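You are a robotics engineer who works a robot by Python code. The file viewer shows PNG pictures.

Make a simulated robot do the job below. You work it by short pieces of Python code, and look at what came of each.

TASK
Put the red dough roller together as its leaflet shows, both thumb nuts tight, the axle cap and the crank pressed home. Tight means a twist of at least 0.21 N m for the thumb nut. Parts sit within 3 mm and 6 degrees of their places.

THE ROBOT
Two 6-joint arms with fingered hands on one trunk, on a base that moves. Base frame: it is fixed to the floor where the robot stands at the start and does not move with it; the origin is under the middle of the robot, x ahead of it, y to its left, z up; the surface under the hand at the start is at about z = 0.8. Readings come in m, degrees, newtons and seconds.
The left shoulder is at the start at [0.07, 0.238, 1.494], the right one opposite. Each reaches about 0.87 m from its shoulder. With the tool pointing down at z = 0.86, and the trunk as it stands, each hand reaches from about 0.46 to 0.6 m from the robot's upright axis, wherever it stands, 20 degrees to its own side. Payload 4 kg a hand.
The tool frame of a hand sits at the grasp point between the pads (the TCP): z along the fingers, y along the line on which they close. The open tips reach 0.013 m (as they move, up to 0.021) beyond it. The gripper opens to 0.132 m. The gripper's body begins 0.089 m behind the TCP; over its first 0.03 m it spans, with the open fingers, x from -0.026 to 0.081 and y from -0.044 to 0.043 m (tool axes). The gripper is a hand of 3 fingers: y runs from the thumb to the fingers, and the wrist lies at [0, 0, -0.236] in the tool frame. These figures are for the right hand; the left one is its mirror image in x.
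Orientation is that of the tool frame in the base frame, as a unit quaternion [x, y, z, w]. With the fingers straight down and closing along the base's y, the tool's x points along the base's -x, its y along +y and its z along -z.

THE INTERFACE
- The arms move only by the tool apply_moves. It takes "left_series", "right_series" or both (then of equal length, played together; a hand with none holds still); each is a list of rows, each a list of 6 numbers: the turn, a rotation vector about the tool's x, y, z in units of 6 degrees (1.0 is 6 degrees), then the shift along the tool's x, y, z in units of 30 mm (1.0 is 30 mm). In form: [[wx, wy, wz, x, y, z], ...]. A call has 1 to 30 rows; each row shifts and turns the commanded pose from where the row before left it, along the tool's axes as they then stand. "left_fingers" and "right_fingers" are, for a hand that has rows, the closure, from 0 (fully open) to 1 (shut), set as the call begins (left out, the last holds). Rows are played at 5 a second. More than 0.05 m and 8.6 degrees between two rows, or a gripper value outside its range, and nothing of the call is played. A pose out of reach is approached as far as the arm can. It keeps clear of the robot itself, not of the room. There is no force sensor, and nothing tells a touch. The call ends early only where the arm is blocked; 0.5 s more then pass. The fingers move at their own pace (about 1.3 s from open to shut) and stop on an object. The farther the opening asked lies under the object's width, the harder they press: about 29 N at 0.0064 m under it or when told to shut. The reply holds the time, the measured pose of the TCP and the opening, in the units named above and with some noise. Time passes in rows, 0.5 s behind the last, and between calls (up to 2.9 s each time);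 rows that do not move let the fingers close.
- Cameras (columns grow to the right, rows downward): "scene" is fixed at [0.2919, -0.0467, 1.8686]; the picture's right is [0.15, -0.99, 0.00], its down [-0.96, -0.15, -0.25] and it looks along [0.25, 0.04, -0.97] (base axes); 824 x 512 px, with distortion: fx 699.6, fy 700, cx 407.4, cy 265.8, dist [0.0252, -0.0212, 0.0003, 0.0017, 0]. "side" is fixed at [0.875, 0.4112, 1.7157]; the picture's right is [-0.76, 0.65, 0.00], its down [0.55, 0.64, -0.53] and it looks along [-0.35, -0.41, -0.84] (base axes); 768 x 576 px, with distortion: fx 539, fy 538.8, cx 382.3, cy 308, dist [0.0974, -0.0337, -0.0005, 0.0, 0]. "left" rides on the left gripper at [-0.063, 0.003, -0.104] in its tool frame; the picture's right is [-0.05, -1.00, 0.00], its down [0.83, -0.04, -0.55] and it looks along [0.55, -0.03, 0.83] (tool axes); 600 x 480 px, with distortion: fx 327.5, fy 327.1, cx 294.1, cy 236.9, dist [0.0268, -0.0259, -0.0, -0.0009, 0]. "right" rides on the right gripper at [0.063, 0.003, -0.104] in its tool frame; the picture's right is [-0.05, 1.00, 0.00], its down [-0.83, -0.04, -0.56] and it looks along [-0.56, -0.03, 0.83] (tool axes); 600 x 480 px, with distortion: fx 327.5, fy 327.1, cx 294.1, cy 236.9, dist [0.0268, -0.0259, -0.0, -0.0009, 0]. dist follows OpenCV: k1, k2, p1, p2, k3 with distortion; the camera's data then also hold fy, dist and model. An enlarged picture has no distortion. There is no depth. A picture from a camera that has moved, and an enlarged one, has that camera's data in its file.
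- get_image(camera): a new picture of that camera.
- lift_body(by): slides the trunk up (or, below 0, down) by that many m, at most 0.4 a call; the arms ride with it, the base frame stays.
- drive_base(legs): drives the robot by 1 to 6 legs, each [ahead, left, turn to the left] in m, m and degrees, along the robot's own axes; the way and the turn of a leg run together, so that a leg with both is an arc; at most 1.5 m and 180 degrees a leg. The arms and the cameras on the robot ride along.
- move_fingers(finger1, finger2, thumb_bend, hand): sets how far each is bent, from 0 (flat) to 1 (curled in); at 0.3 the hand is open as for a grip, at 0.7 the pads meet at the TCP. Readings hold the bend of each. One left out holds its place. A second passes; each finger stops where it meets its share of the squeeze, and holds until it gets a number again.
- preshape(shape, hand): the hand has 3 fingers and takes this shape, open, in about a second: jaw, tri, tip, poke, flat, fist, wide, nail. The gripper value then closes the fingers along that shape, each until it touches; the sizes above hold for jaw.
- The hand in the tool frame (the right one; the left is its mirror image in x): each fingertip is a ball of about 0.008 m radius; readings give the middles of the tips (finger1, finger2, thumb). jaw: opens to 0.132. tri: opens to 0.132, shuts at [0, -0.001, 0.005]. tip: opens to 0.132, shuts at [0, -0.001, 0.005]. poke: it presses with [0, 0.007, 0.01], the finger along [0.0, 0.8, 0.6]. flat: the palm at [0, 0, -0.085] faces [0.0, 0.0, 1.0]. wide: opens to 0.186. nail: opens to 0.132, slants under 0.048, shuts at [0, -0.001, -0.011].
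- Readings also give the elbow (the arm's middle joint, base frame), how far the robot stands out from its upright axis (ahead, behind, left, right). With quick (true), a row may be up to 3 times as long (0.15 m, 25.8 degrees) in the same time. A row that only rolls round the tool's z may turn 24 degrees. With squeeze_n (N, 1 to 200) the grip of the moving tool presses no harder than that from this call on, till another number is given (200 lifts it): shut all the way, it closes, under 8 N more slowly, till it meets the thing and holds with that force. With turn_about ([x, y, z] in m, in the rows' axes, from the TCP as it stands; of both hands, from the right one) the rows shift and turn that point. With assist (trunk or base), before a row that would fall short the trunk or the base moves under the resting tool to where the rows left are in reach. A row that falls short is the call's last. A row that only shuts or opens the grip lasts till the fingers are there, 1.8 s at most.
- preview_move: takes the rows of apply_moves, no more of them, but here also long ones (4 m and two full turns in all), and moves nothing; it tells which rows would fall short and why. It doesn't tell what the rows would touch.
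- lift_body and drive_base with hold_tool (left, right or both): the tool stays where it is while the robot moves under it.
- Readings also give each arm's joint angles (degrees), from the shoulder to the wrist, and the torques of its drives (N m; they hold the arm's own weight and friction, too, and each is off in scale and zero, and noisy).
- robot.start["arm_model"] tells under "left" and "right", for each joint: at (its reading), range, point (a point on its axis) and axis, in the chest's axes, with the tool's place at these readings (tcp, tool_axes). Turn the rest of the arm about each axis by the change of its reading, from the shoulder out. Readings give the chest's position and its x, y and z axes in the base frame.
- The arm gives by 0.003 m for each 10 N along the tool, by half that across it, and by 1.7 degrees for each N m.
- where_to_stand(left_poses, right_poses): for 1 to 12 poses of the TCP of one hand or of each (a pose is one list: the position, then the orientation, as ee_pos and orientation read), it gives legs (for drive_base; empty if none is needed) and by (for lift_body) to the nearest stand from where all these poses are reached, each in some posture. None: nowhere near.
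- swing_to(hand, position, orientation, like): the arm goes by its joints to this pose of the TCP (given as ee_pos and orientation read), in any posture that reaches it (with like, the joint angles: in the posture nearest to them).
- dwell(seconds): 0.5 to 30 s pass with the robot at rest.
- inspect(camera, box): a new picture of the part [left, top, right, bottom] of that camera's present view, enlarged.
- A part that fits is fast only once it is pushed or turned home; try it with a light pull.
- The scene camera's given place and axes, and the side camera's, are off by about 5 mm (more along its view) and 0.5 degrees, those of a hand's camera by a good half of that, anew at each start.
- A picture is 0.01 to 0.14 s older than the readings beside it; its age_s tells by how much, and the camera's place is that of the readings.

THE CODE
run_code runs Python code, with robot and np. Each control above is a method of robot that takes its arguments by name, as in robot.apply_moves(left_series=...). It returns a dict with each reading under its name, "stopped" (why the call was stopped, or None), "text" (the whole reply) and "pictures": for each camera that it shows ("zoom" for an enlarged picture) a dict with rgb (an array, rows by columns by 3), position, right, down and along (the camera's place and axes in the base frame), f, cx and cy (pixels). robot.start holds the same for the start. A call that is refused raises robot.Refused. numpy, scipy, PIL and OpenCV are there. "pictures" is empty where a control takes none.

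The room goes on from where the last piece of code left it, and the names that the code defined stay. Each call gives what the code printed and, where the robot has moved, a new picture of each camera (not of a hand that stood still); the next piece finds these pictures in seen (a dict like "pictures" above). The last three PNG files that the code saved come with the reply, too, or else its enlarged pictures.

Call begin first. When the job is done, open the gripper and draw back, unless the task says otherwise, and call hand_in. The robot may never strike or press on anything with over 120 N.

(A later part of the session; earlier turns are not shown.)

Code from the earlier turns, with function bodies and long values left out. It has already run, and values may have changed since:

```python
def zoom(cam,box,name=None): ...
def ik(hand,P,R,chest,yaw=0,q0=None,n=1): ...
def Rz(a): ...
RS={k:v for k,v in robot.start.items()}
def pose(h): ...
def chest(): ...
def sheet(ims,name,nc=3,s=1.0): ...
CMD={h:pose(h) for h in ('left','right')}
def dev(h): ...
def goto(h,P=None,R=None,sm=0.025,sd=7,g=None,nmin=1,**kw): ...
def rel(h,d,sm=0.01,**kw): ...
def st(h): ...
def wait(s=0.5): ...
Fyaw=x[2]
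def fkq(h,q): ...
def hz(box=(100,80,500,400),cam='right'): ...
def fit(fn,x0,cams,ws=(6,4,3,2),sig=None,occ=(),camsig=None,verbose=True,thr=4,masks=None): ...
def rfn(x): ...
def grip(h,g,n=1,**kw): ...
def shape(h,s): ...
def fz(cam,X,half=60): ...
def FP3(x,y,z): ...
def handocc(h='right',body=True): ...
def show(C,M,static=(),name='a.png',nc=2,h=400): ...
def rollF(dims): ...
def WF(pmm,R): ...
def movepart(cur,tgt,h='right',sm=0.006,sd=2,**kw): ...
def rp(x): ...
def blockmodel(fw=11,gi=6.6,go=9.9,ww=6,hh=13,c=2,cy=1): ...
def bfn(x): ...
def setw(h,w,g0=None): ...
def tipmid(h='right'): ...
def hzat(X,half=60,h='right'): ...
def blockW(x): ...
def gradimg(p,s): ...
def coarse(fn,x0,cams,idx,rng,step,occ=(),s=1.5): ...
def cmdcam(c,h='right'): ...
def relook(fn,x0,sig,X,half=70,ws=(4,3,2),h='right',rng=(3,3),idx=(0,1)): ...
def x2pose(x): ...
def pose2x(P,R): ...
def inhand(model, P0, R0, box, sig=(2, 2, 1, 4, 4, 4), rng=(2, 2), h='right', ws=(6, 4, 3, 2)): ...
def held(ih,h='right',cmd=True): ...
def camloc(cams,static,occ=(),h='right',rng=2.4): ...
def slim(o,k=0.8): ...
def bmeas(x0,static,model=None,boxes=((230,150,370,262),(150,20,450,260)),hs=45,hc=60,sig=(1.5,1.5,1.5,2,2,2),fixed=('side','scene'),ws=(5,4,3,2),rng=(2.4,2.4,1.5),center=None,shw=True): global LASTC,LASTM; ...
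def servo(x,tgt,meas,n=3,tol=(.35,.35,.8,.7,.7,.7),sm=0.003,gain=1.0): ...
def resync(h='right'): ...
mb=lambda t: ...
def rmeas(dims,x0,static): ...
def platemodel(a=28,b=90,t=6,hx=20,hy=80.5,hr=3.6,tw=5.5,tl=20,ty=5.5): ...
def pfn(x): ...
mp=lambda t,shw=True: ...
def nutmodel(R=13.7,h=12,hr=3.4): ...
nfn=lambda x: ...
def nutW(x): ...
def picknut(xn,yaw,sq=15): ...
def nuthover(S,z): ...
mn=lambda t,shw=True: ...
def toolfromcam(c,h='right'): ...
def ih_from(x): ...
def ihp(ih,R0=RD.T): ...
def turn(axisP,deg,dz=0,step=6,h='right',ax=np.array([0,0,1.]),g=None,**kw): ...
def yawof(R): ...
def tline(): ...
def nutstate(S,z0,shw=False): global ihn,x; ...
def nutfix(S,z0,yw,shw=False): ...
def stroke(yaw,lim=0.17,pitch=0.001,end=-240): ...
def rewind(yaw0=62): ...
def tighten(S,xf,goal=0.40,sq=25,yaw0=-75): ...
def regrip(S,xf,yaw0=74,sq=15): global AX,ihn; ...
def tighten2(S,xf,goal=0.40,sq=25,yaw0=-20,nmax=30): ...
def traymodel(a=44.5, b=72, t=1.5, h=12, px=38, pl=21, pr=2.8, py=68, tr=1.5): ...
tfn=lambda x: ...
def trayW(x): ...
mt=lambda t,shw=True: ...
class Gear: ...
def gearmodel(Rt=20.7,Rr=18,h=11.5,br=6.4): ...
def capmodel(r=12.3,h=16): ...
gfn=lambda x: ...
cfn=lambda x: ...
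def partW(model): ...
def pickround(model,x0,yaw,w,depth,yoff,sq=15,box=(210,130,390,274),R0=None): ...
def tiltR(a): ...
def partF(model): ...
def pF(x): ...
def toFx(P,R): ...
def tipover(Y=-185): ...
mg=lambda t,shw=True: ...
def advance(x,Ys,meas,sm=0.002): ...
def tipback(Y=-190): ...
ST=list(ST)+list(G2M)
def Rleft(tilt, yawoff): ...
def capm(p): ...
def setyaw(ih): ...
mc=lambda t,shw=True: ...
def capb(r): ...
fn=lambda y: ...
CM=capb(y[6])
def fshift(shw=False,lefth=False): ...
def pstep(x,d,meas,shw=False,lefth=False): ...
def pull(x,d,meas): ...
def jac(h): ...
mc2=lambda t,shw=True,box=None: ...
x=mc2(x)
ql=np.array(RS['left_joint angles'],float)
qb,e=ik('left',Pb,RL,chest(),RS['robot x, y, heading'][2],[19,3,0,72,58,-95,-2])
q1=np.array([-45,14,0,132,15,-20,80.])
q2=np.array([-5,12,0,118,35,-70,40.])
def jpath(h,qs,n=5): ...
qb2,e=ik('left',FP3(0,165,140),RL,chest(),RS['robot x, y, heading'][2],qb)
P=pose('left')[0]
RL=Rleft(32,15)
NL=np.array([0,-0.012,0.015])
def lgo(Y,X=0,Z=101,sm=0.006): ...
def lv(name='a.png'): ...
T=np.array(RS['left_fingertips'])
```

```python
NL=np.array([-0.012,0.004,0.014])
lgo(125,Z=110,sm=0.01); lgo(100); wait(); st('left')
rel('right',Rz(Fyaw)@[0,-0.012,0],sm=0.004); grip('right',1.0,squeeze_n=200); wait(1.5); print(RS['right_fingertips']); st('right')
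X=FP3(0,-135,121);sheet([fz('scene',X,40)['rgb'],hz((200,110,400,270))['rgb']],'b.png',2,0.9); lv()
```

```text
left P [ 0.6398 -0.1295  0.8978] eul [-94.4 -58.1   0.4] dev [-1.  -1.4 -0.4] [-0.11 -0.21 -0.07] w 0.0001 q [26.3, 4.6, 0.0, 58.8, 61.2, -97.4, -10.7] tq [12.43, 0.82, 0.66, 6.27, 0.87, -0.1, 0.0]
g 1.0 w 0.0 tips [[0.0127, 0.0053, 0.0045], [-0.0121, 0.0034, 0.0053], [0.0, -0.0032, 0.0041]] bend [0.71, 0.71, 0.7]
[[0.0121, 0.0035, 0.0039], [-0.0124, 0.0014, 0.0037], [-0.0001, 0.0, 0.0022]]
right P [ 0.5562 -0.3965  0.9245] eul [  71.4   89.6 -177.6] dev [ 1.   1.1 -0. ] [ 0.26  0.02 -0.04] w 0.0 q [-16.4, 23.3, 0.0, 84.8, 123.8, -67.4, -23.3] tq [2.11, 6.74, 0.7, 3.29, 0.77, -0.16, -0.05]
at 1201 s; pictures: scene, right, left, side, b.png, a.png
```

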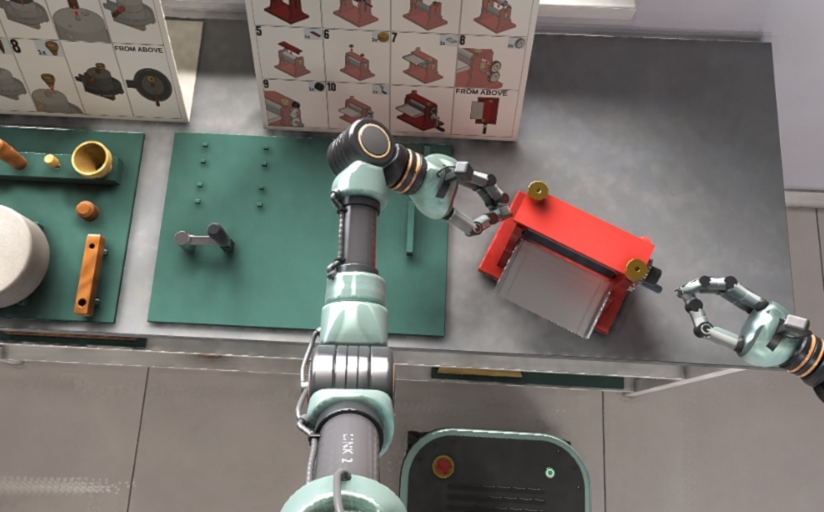

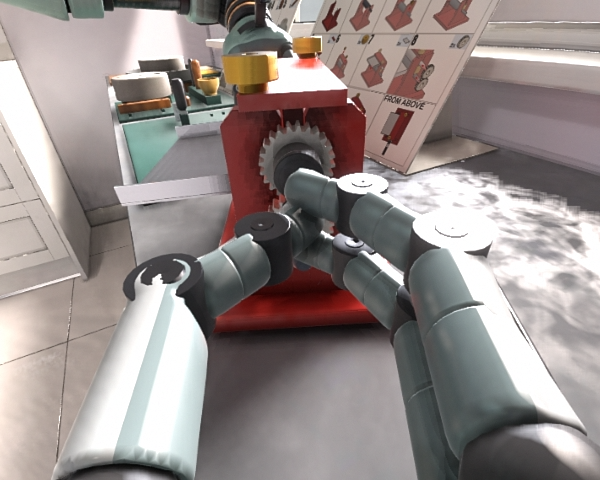

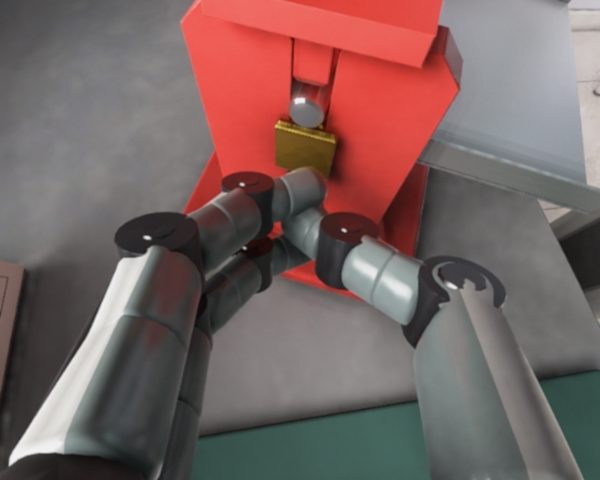

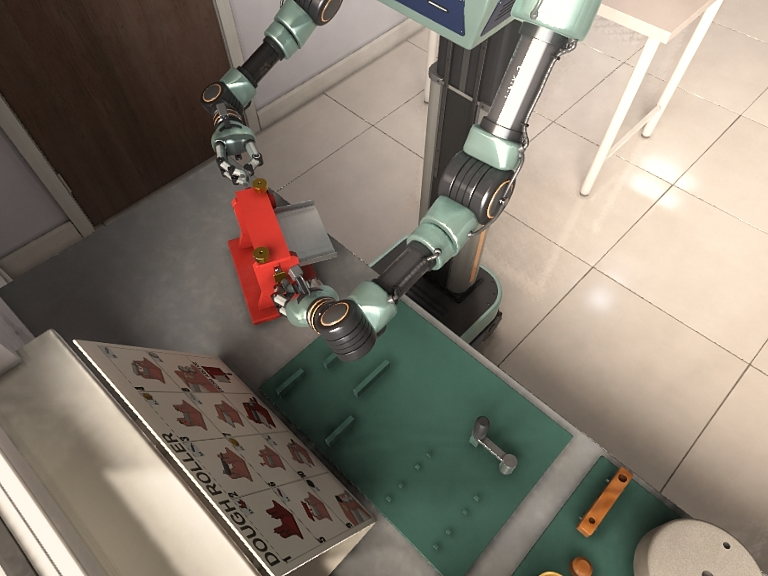

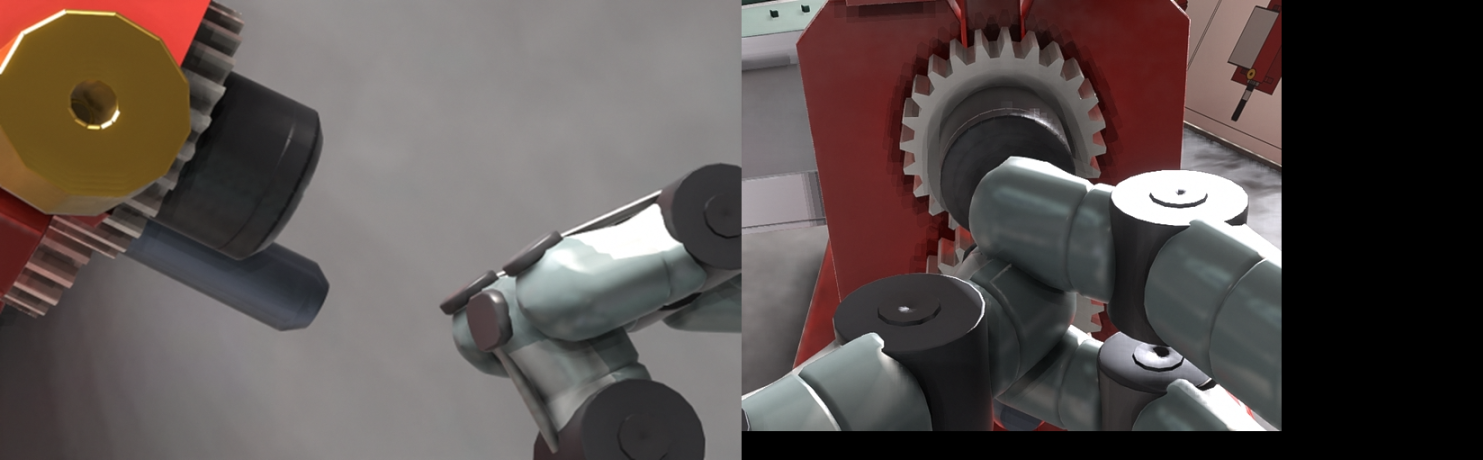

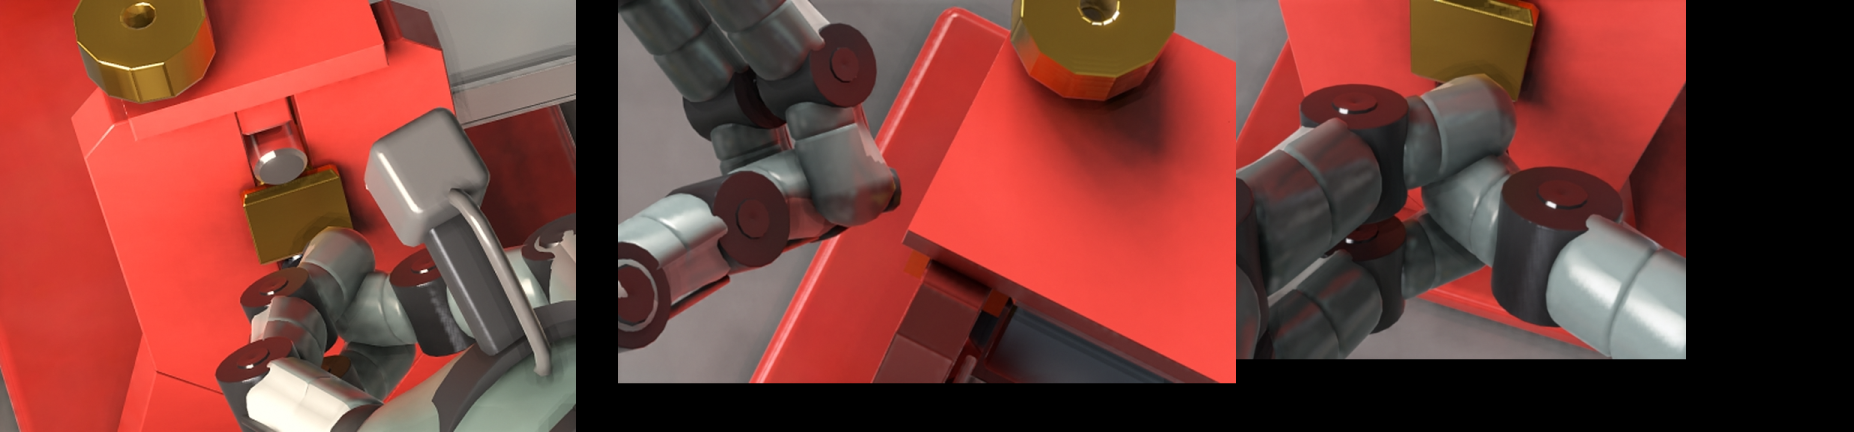

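```python
def tq(h,n=3):
    a=[]
    for i in range(n): wait(0.5);a.append(RS[h+'_joint torques'])
    return np.mean(a,0)
def force(h,t0,t1=None):
    t1=tq(h,2) if t1 is None else t1
    return np.linalg.lstsq(jac(h).T,t1-t0,rcond=None)[0].round(1)
lgo(97,X=5,Z=102,sm=0.003); lgo(95,X=5,Z=102,sm=0.002); tl0=tq('left')
YL=95
for i in range(7):
    YL-=1.5; lgo(YL,X=5,Z=102,sm=0.002); F=force('left',tl0); print(YL,F,(Rz(Fyaw).T@dev('left')[0]).round(1),RS['left_fingertips'][0])
    if F[1]<-5: break
lv(); fshift(lefth=True)
```

```text
93.5 [-0.8 -2.8 -0.3] [ 0.3 -0.8 -1.4] [-0.0115, 0.0001, 0.0023]
92.0 [-0.5 -4.7 -0.2] [ 0.4  0.7 -1.3] [-0.0115, 0.0001, 0.0023]
90.5 [-1.  -6.8 -0. ] [ 0.2  2.1 -1.3] [-0.0115, 0.0001, 0.0023]
frame shift [ 0.18 -0.14  0.02]
at 1213 s; pictures: scene, left, side, a.png
```

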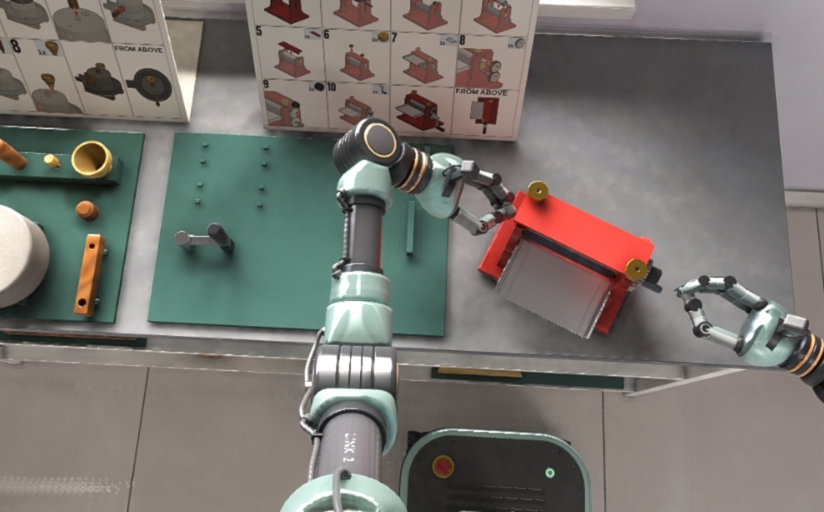

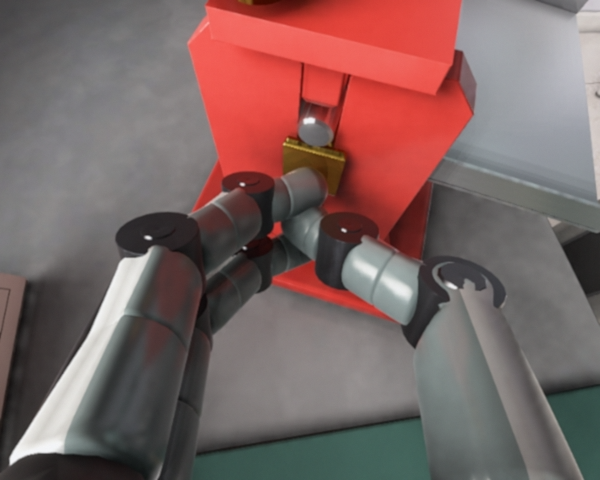

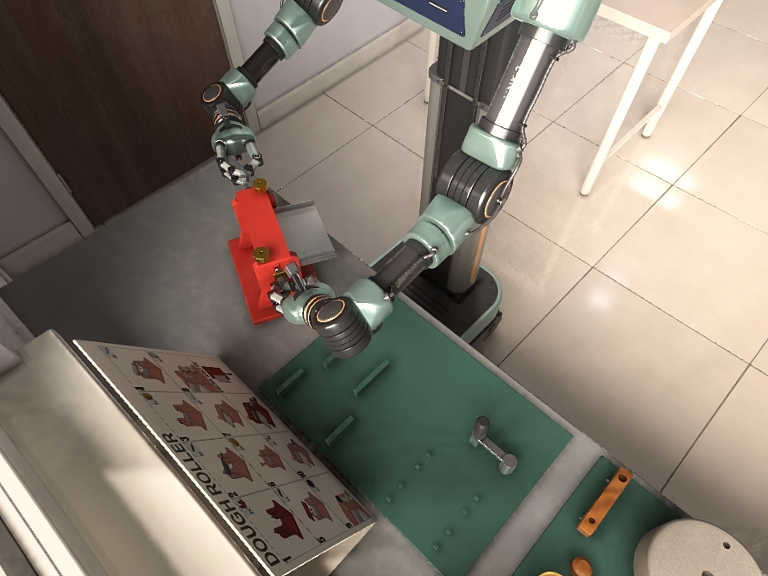

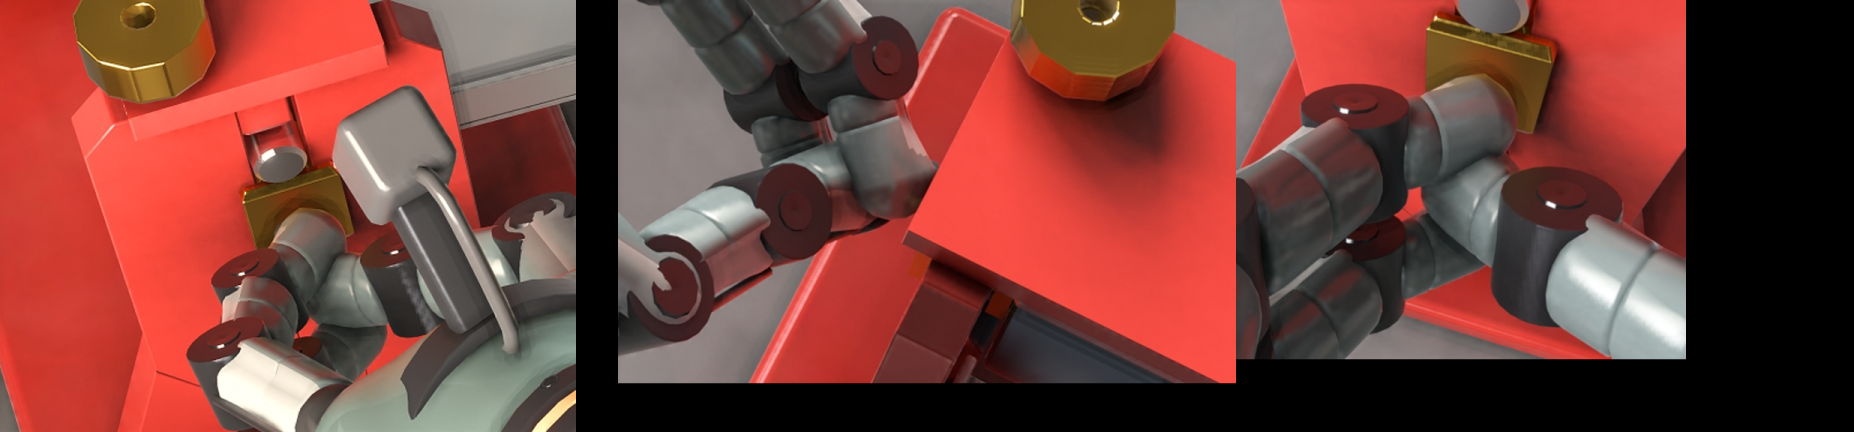

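```python
PR0=CMD['right'][0].copy()
def rgo(d,sm=0.002): goto('right',PR0+Rz(Fyaw)@[0,d/1000,0],None,sm=sm)
rgo(22,0.004); rgo(25); tr0=tq('right'); DR=25
for i in range(9):
    DR+=2; rgo(DR); F=force('right',tr0); print(DR,F,(Rz(Fyaw).T@dev('right')[0]).round(1),RS['right_fingertips'])
    if F[1]>8: break
def rv(Z=121,Y=-125): sheet([fz('scene',FP3(0,Y,Z),35)['rgb'],hz((200,110,400,270))['rgb']],'b.png',2,0.9)
rv(); fshift(lefth=True)
```

```text
27 [-0.1 -0.3  0. ] [-1.4  1.  -0.8] [[0.0121, 0.0035, 0.0039], [-0.0124, 0.0014, 0.0037], [-0.0001, 0.0, 0.0022]]
29 [-0.  -0.1  0.1] [-1.3  1.8  0.4] [[0.0121, 0.0035, 0.0039], [-0.0124, 0.0014, 0.0037], [-0.0001, 0.0, 0.0022]]
31 [-0.1  3.1  0.4] [-1.5  0.7 -1.3] [[0.0121, 0.0035, 0.0039], [-0.0124, 0.0014, 0.0037], [-0.0001, 0.0, 0.0022]]
33 [-0.4  7.4 -1.5] [-1.4 -1.  -1.4] [[0.0119, 0.0023, 0.0029], [-0.0128, 0.0007, 0.0037], [-0.0001, 0.0, 0.0022]]
35 [-0.6 13.  -2.7] [-0.3 -2.2 -0.4] [[0.0119, 0.0023, 0.0029], [-0.0117, 0.0011, 0.0036], [-0.0002, 0.0008, 0.0008]]
frame shift [ 0.17 -0.17  0.04]
at 1230 s; pictures: scene, right, side, b.png
```

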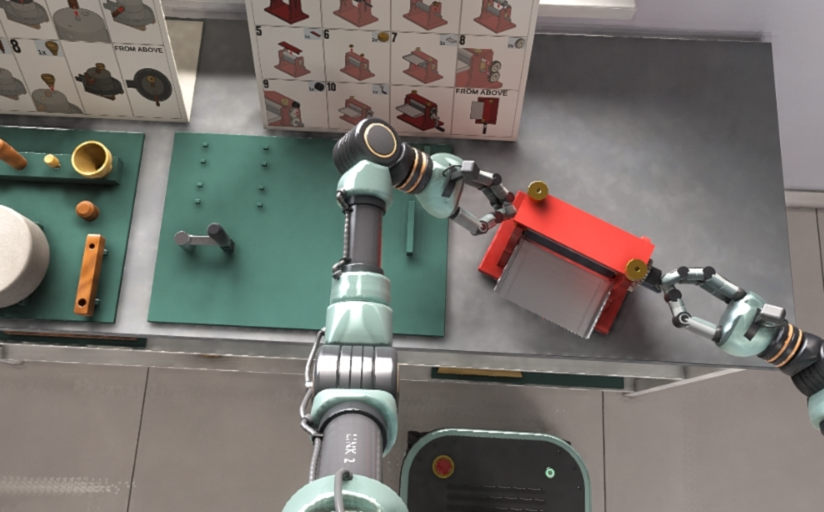

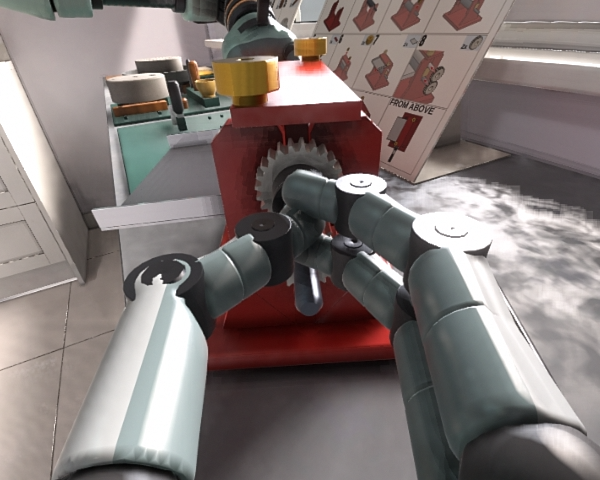

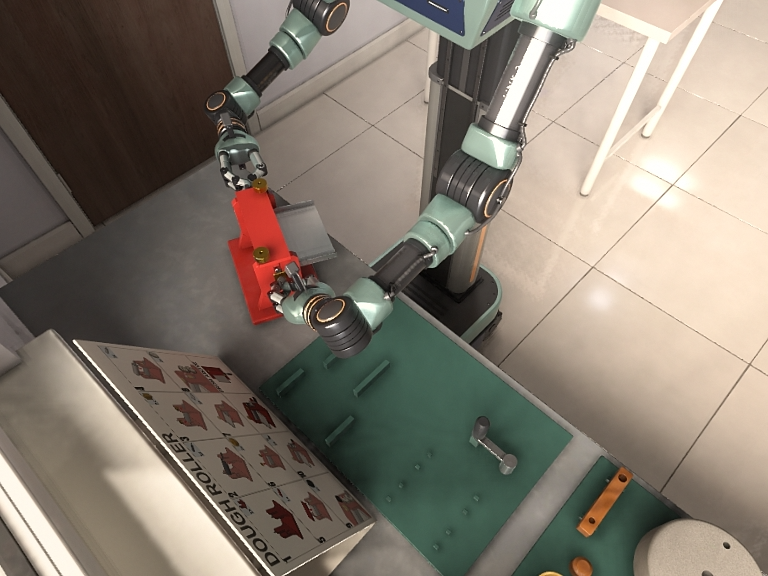

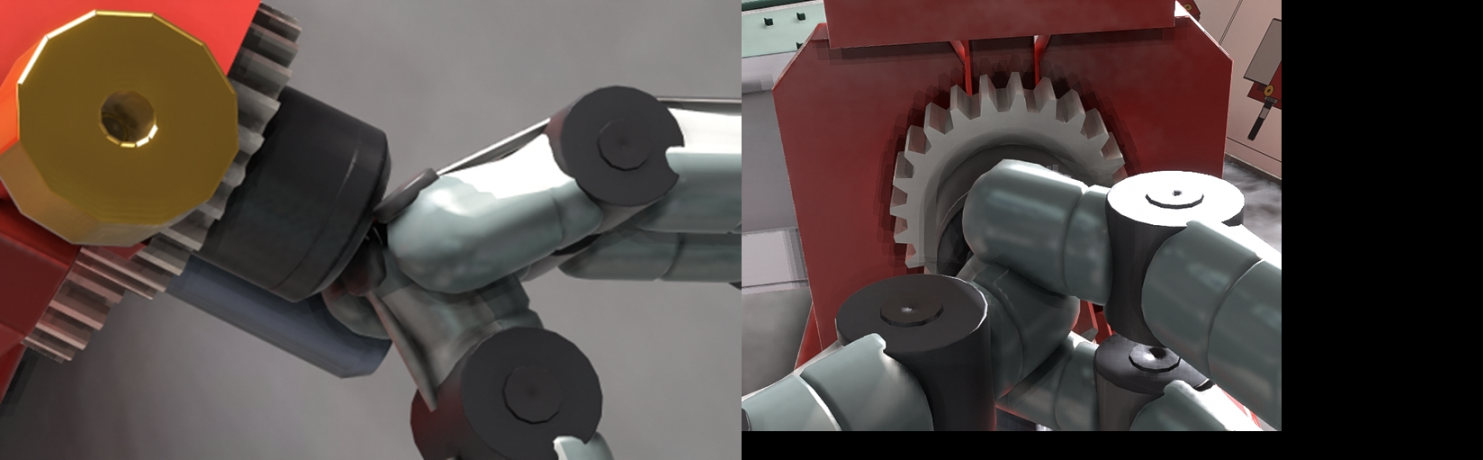

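```python
def cappos(x):
    c=fz('scene',FP3(0,-115,121),30);c['occ']=slim(handocc('right'))
    y,M,C=fit(partF(CM),x,[c],ws=(6,4,3,2),sig=(.3,2,.3,.01,.5,2),occ=ST,verbose=False);return y
for i in range(7):
    DR+=2; YL-=2.5; lgo(YL,X=5,Z=102,sm=0.002); rgo(DR); F=force('right',tr0); FL=force('left',tl0,np.array(RS['left_joint torques']))
    print(DR,YL,'R',F,'L',FL,(Rz(Fyaw).T@dev('right')[0]).round(1),(Rz(Fyaw).T@dev('left')[0]).round(1),RS['right_fingertips'],RS['left_fingertips'][0],'cap',cappos(x).round(1))
    d=fshift(lefth=True)
    if F[1]>45 or abs(d[1])>1.5 or abs(d[2])>0.7: break
rv(); lv()
```

```text
37 88.0 R [-1.7 17.4 -3.8] L [ -1.5 -12.9   1. ] [-0.7 -3.7 -0.4] [ 0.5  4.5 -1.3] [[0.0117, 0.001, 0.0017], [-0.0122, -0.0008, 0.0026], [-0.0002, 0.0008, 0.0008]] [-0.0124, -0.0011, 0.003] cap [   0.6 -119.   121.1   -0.     1.2   -0.8]
frame shift [ 0.22 -0.18  0.04]
39 85.5 R [-2.3 20.  -3.4] L [ -1.7 -16.8   1.4] [-0.5 -5.6 -0.3] [ 0.7  6.8 -1.4] [[0.0117, 0.001, 0.0017], [-0.0116, -0.0003, 0.0026], [-0.0002, 0.0008, 0.0008]] [-0.0122, -0.0007, 0.0019] cap [   0.4 -119.   121.    -0.     1.2   -0.9]
frame shift [ 0.21 -0.18  0.04]
41 83.0 R [-2.5 25.8 -4.3] L [ -1.6 -21.6   1.7] [ 1.  -8.  -1.7] [ 1.8  8.6 -0.3] [[0.0113, -0.0005, 0.002], [-0.0121, -0.0003, 0.0025], [0.0, 0.0019, -0.0005]] [-0.0122, -0.0007, 0.0019] cap [   0.4 -119.   121.     0.     1.2   -1. ]
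frame shift [ 0.21 -0.2   0.04]
43 80.5 R [-4.2 31.1 -5.5] L [ -1.4 -26.    1.9] [ 1.  -9.9 -1.7] [ 1.6 11.4 -1.1] [[0.0113, -0.0005, 0.002], [-0.0121, -0.0003, 0.0025], [0.0, 0.0019, -0.0005]] [-0.0122, -0.0007, 0.0019] cap [   0.4 -119.   121.    -0.     1.2   -1.1]
frame shift [ 0.2  -0.19  0.03]
45 78.0 R [-4.7 38.3 -7.1] L [ -2.9 -30.2   2.7] [  0.8 -10.7  -0.1] [ 1.  13.6 -1.1] [[0.0117, 0.0005, 0.001], [-0.0121, -0.0003, 0.0025], [0.0, 0.0019, -0.0005]] [-0.0118, -0.0002, 0.001] cap [   0.5 -118.9  121.    -0.     1.3   -1.3]
frame shift [ 0.2  -0.2   0.04]
47 75.5 R [-4.  42.5 -8. ] L [ -2.7 -33.4   3.4] [  0.9 -12.5  -0.1] [ 1.4 15.9 -1.3] [[0.0117, 0.0005, 0.001], [-0.0122, -0.0007, 0.0013], [0.0, 0.0019, -0.0005]] [-0.0124, 0.0001, 0.001] cap [   0.6 -119.1  121.1   -0.     1.3   -2.8]
frame shift [ 0.21 -0.2   0.03]
49 73.0 R [ -5.6  48.1 -10.7] L [ -3.1 -37.8   3.8] [  0.8 -14.4  -0.2] [ 0.4 17.5 -1.4] [[0.0117, 0.0005, 0.001], [-0.0122, -0.0007, 0.0013], [0.0, 0.0019, -0.0005]] [-0.0124, 0.0001, 0.001] cap [   0.5 -119.1  121.     0.     1.3   -2.7]
frame shift [ 0.2  -0.19  0.03]
at 1244 s; pictures: scene, right, side, b.png, a.png
```

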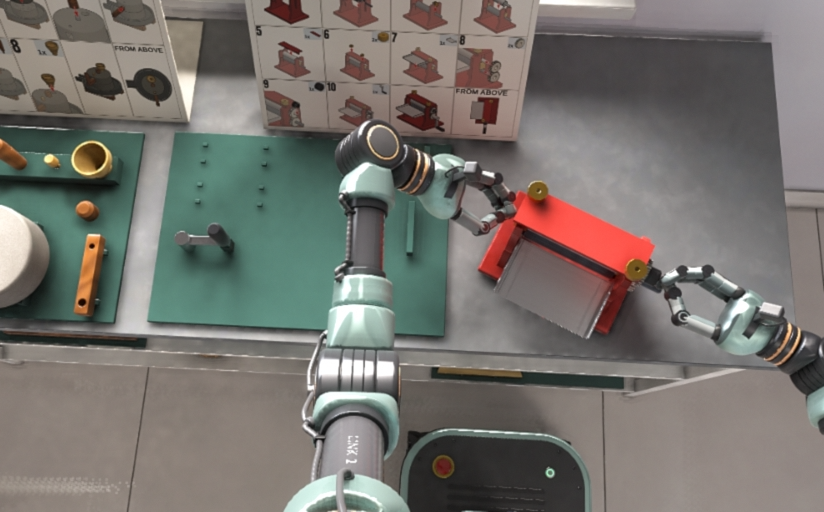

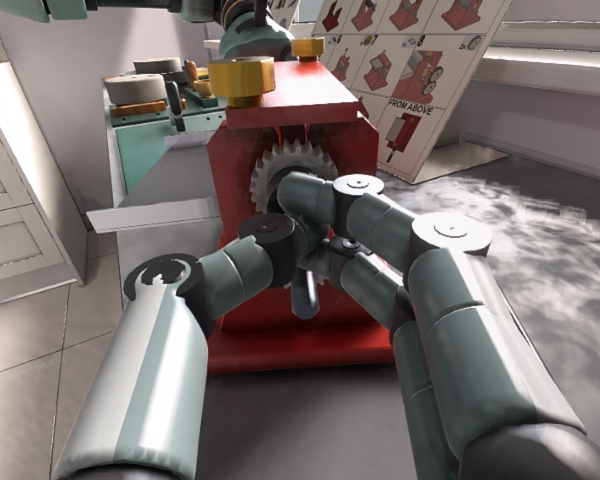

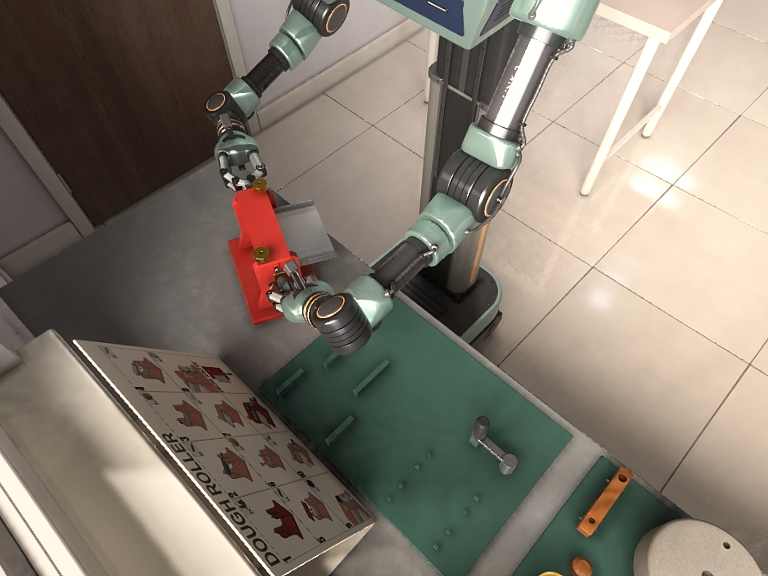

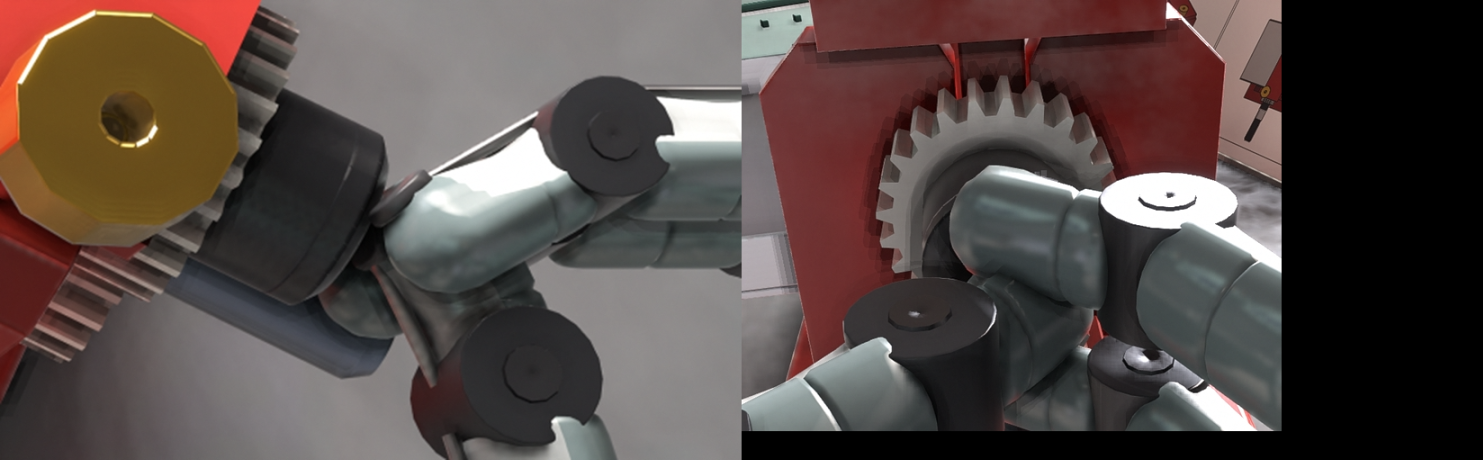

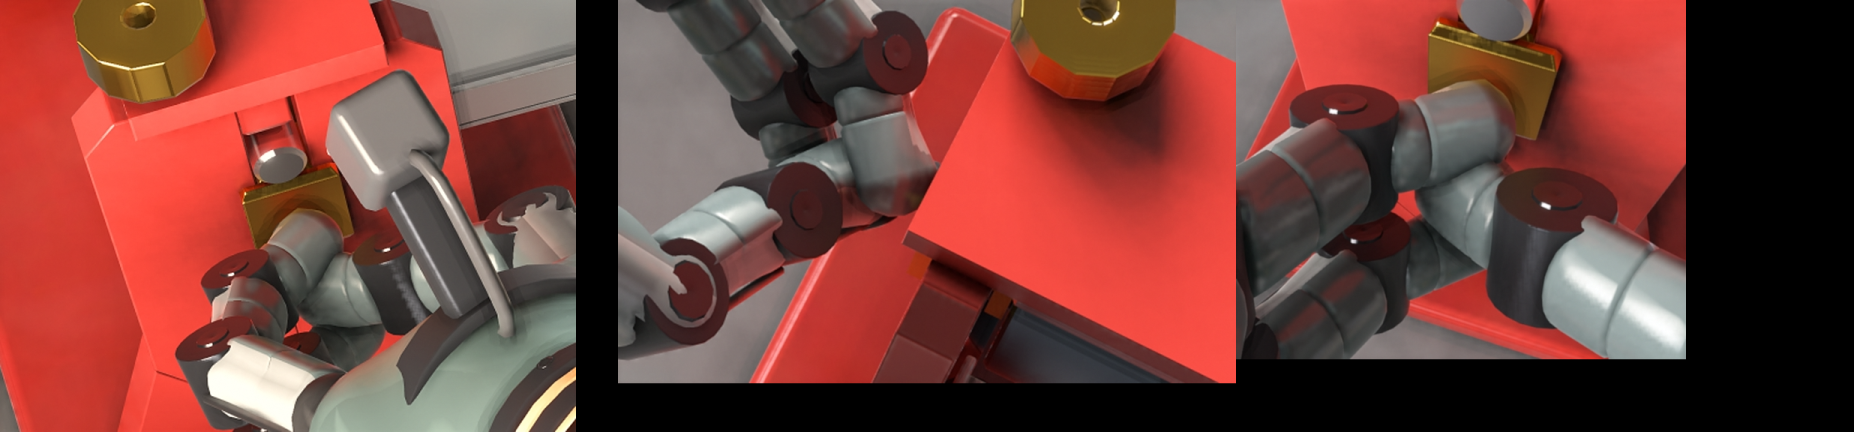

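```python
while DR>30:
    DR-=3; YL=min(YL+3.5,97); lgo(YL,X=5,Z=102,sm=0.003); rgo(DR,0.003)
YL=100; lgo(YL,X=5,Z=102,sm=0.003); rgo(5,0.005); grip('right',0.72); wait(1.0)
x=mc2(x); fshift(lefth=True)
```

```text
g 0.72 w 0.0376 tips [[0.0118, 0.0276, 0.005], [-0.0125, 0.0276, 0.0055], [-0.0001, -0.0268, 0.0041]] bend [0.59, 0.59, 0.59]
camloc [ 0.3  -0.69 -1.81 -0.02  0.06  0.12] [164, 697]
n [66, 69, 7, 60] med [0.38, 0.24, 1.38, 0.51] cam [-0.09 -0.05 -0.14  0.01 -0.    0.01] sd [0.06 0.09 0.08 0.01 0.44 0.34]
part [   0.22 -119.16  120.97   -0.      1.57   -1.26]
frame shift [ 0.16 -0.15  0.01]
at 1258 s; pictures: scene, right, left, side, a.png
```

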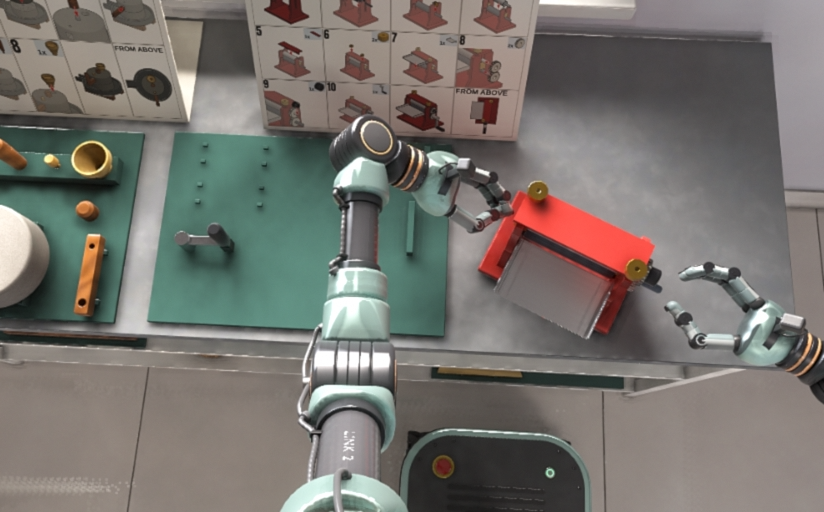

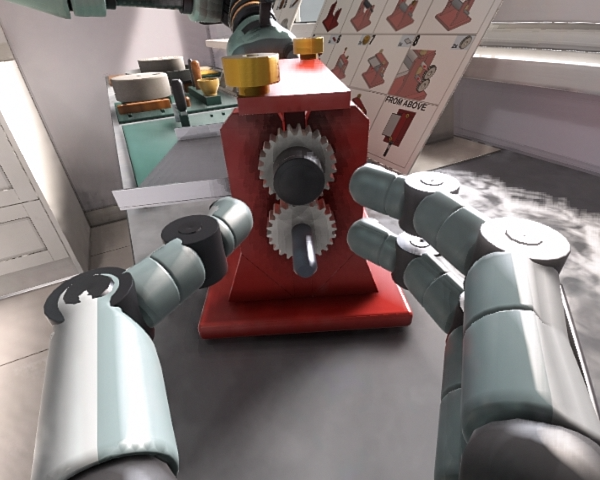

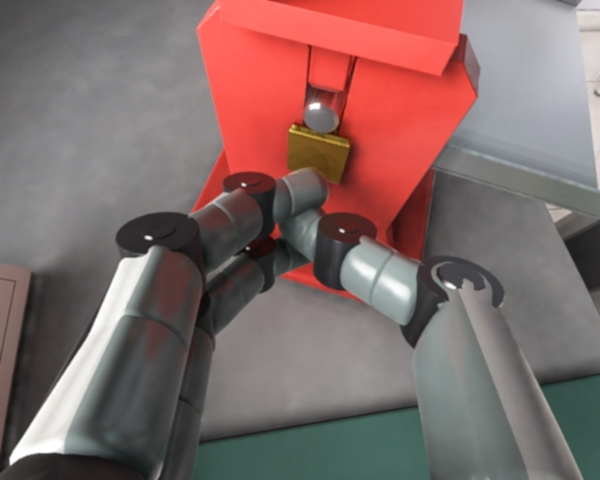

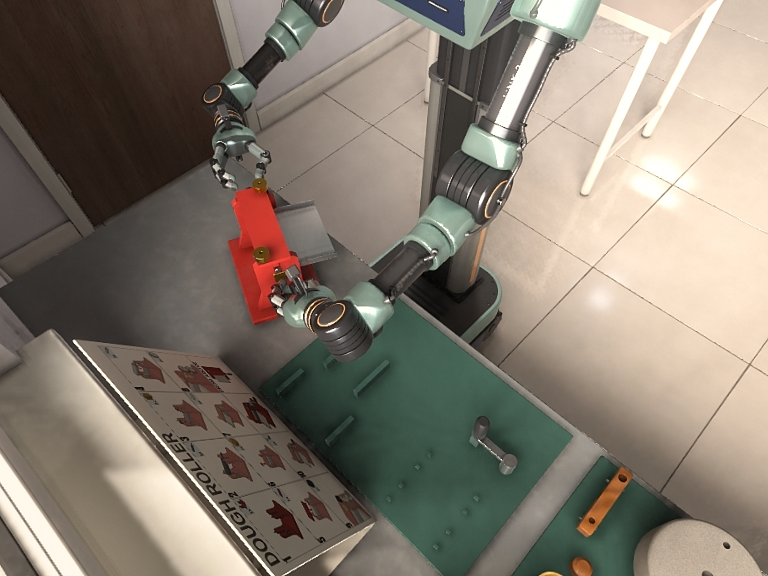

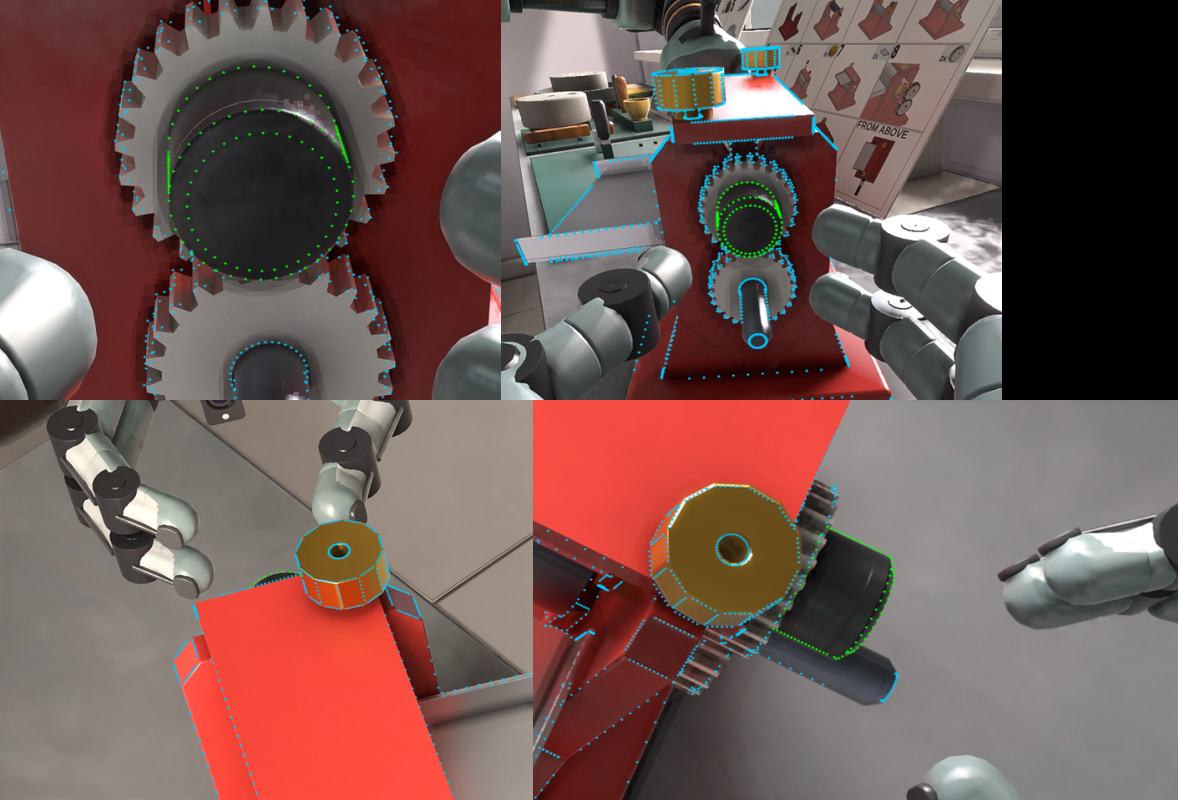

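```python
PR0=PR0+[0,0,-0.0008]
rgo(40,0.005); rgo(49); tr1=tq('right'); grip('right',1.0,squeeze_n=10); wait(1.0); print(force('right',tr1))
x=mc(x,False); print(ihp(ih_from(x)))
DR=49
for i in range(5):
    DR-=1.5; rgo(DR); F=force('right',tr1); x=mc(x,i==4); print('>>',DR,F,x.round(1),ihp(ih_from(x))[:3])
    if F[1]<-6 or x[1]<-123: break
show(LASTC,LASTM,ST)
```

```text
g 1.0 w 0.021 tips [[0.0114, 0.0195, 0.0065], [-0.0125, 0.0187, 0.0046], [0.0003, -0.0186, 0.0038]] bend [0.63, 0.63, 0.64]
[-2.   1.4 -0.4]
camloc [-0.71 -1.94 -2.41 -0.04 -0.13  0.02] [24, 522]
n [57, 56, 9, 51] med [0.28, 0.3, 1.47, 0.4] cam [-0.07 -0.06 -0.05  0.   -0.01  0.  ] sd [0.06 0.07 0.07 0.01 0.3  0.31]
part [  -0.3  -119.14  120.98   -0.      1.46   -0.93]
[-0.42  1.17 -1.3   3.19  1.03  0.17]
camloc [-0.64 -1.81 -2.43 -0.04 -0.12  0.03] [23, 512]
n [61, 56, 7, 52] med [0.31, 0.28, 1.54, 0.35] cam [-0.05 -0.08 -0.06  0.   -0.01  0.  ] sd [0.06 0.07 0.07 0.01 0.29 0.31]
part [  -0.23 -119.29  121.05   -0.      1.6    -1.24]
>> 47.5 [-2.4 -1.2  0.2] [  -0.2 -119.3  121.1   -0.     1.6   -1.2] [-0.4   1.29 -1.31]
camloc [-0.53 -1.62 -1.39 -0.03 -0.16  0.04] [22, 513]
n [61, 58, 7, 60] med [0.35, 0.25, 1.46, 0.38] cam [-0.06 -0.09 -0.02  0.   -0.01  0.  ] sd [0.06 0.06 0.07 0.01 0.29 0.29]
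part [  -0.26 -120.25  121.06   -0.      1.67   -1.35]
>> 46.0 [-1.5 -2.4  0.5] [  -0.3 -120.3  121.1   -0.     1.7   -1.4] [-0.51  1.21 -1.11]
camloc [ 0.25 -1.78 -2.08 -0.06 -0.15 -0.03] [24, 510]
n [61, 58, 7, 69] med [0.24, 0.24, 1.2, 0.46] cam [-0.03 -0.03 -0.05  0.   -0.01 -0.  ] sd [0.06 0.06 0.07 0.01 0.29 0.28]
part [  -0.21 -121.37  120.92   -0.      1.32   -1.02]
>> 44.5 [-0.6 -3.3  0.5] [  -0.2 -121.4  120.9   -0.     1.3   -1. ] [-0.82  1.04 -0.48]
camloc [-0.82 -1.96 -2.36 -0.01 -0.17  0.13] [21, 500]
n [53, 56, 7, 65] med [0.27, 0.25, 1.46, 0.43] cam [-0.09 -0.11 -0.04  0.   -0.01  0.01] sd [0.06 0.07 0.07 0.01 0.3  0.31]
part [  -0.21 -121.28  121.08   -0.      1.69   -1.07]
>> 43.0 [-1.4 -4.8  0.3] [  -0.2 -121.3  121.1   -0.     1.7   -1.1] [-1.02  1.2  -0.04]
camloc [ 0.11 -1.58 -1.74 -0.04 -0.14 -0.03] [22, 511]
n [45, 44, 6, 64] med [0.44, 0.24, 1.02, 0.51] cam [ 0.01 -0.   -0.03  0.   -0.01 -0.  ] sd [0.06 0.07 0.08 0.01 0.31 0.35]
part [  -0.13 -121.5   120.83   -0.      1.49   -0.7 ]
>> 41.5 [-0.1 -6.9 -0. ] [  -0.1 -121.5  120.8   -0.     1.5   -0.7] [-1.11  1.74  1.69]
at 1279 s; pictures: scene, right, side, a.png
```

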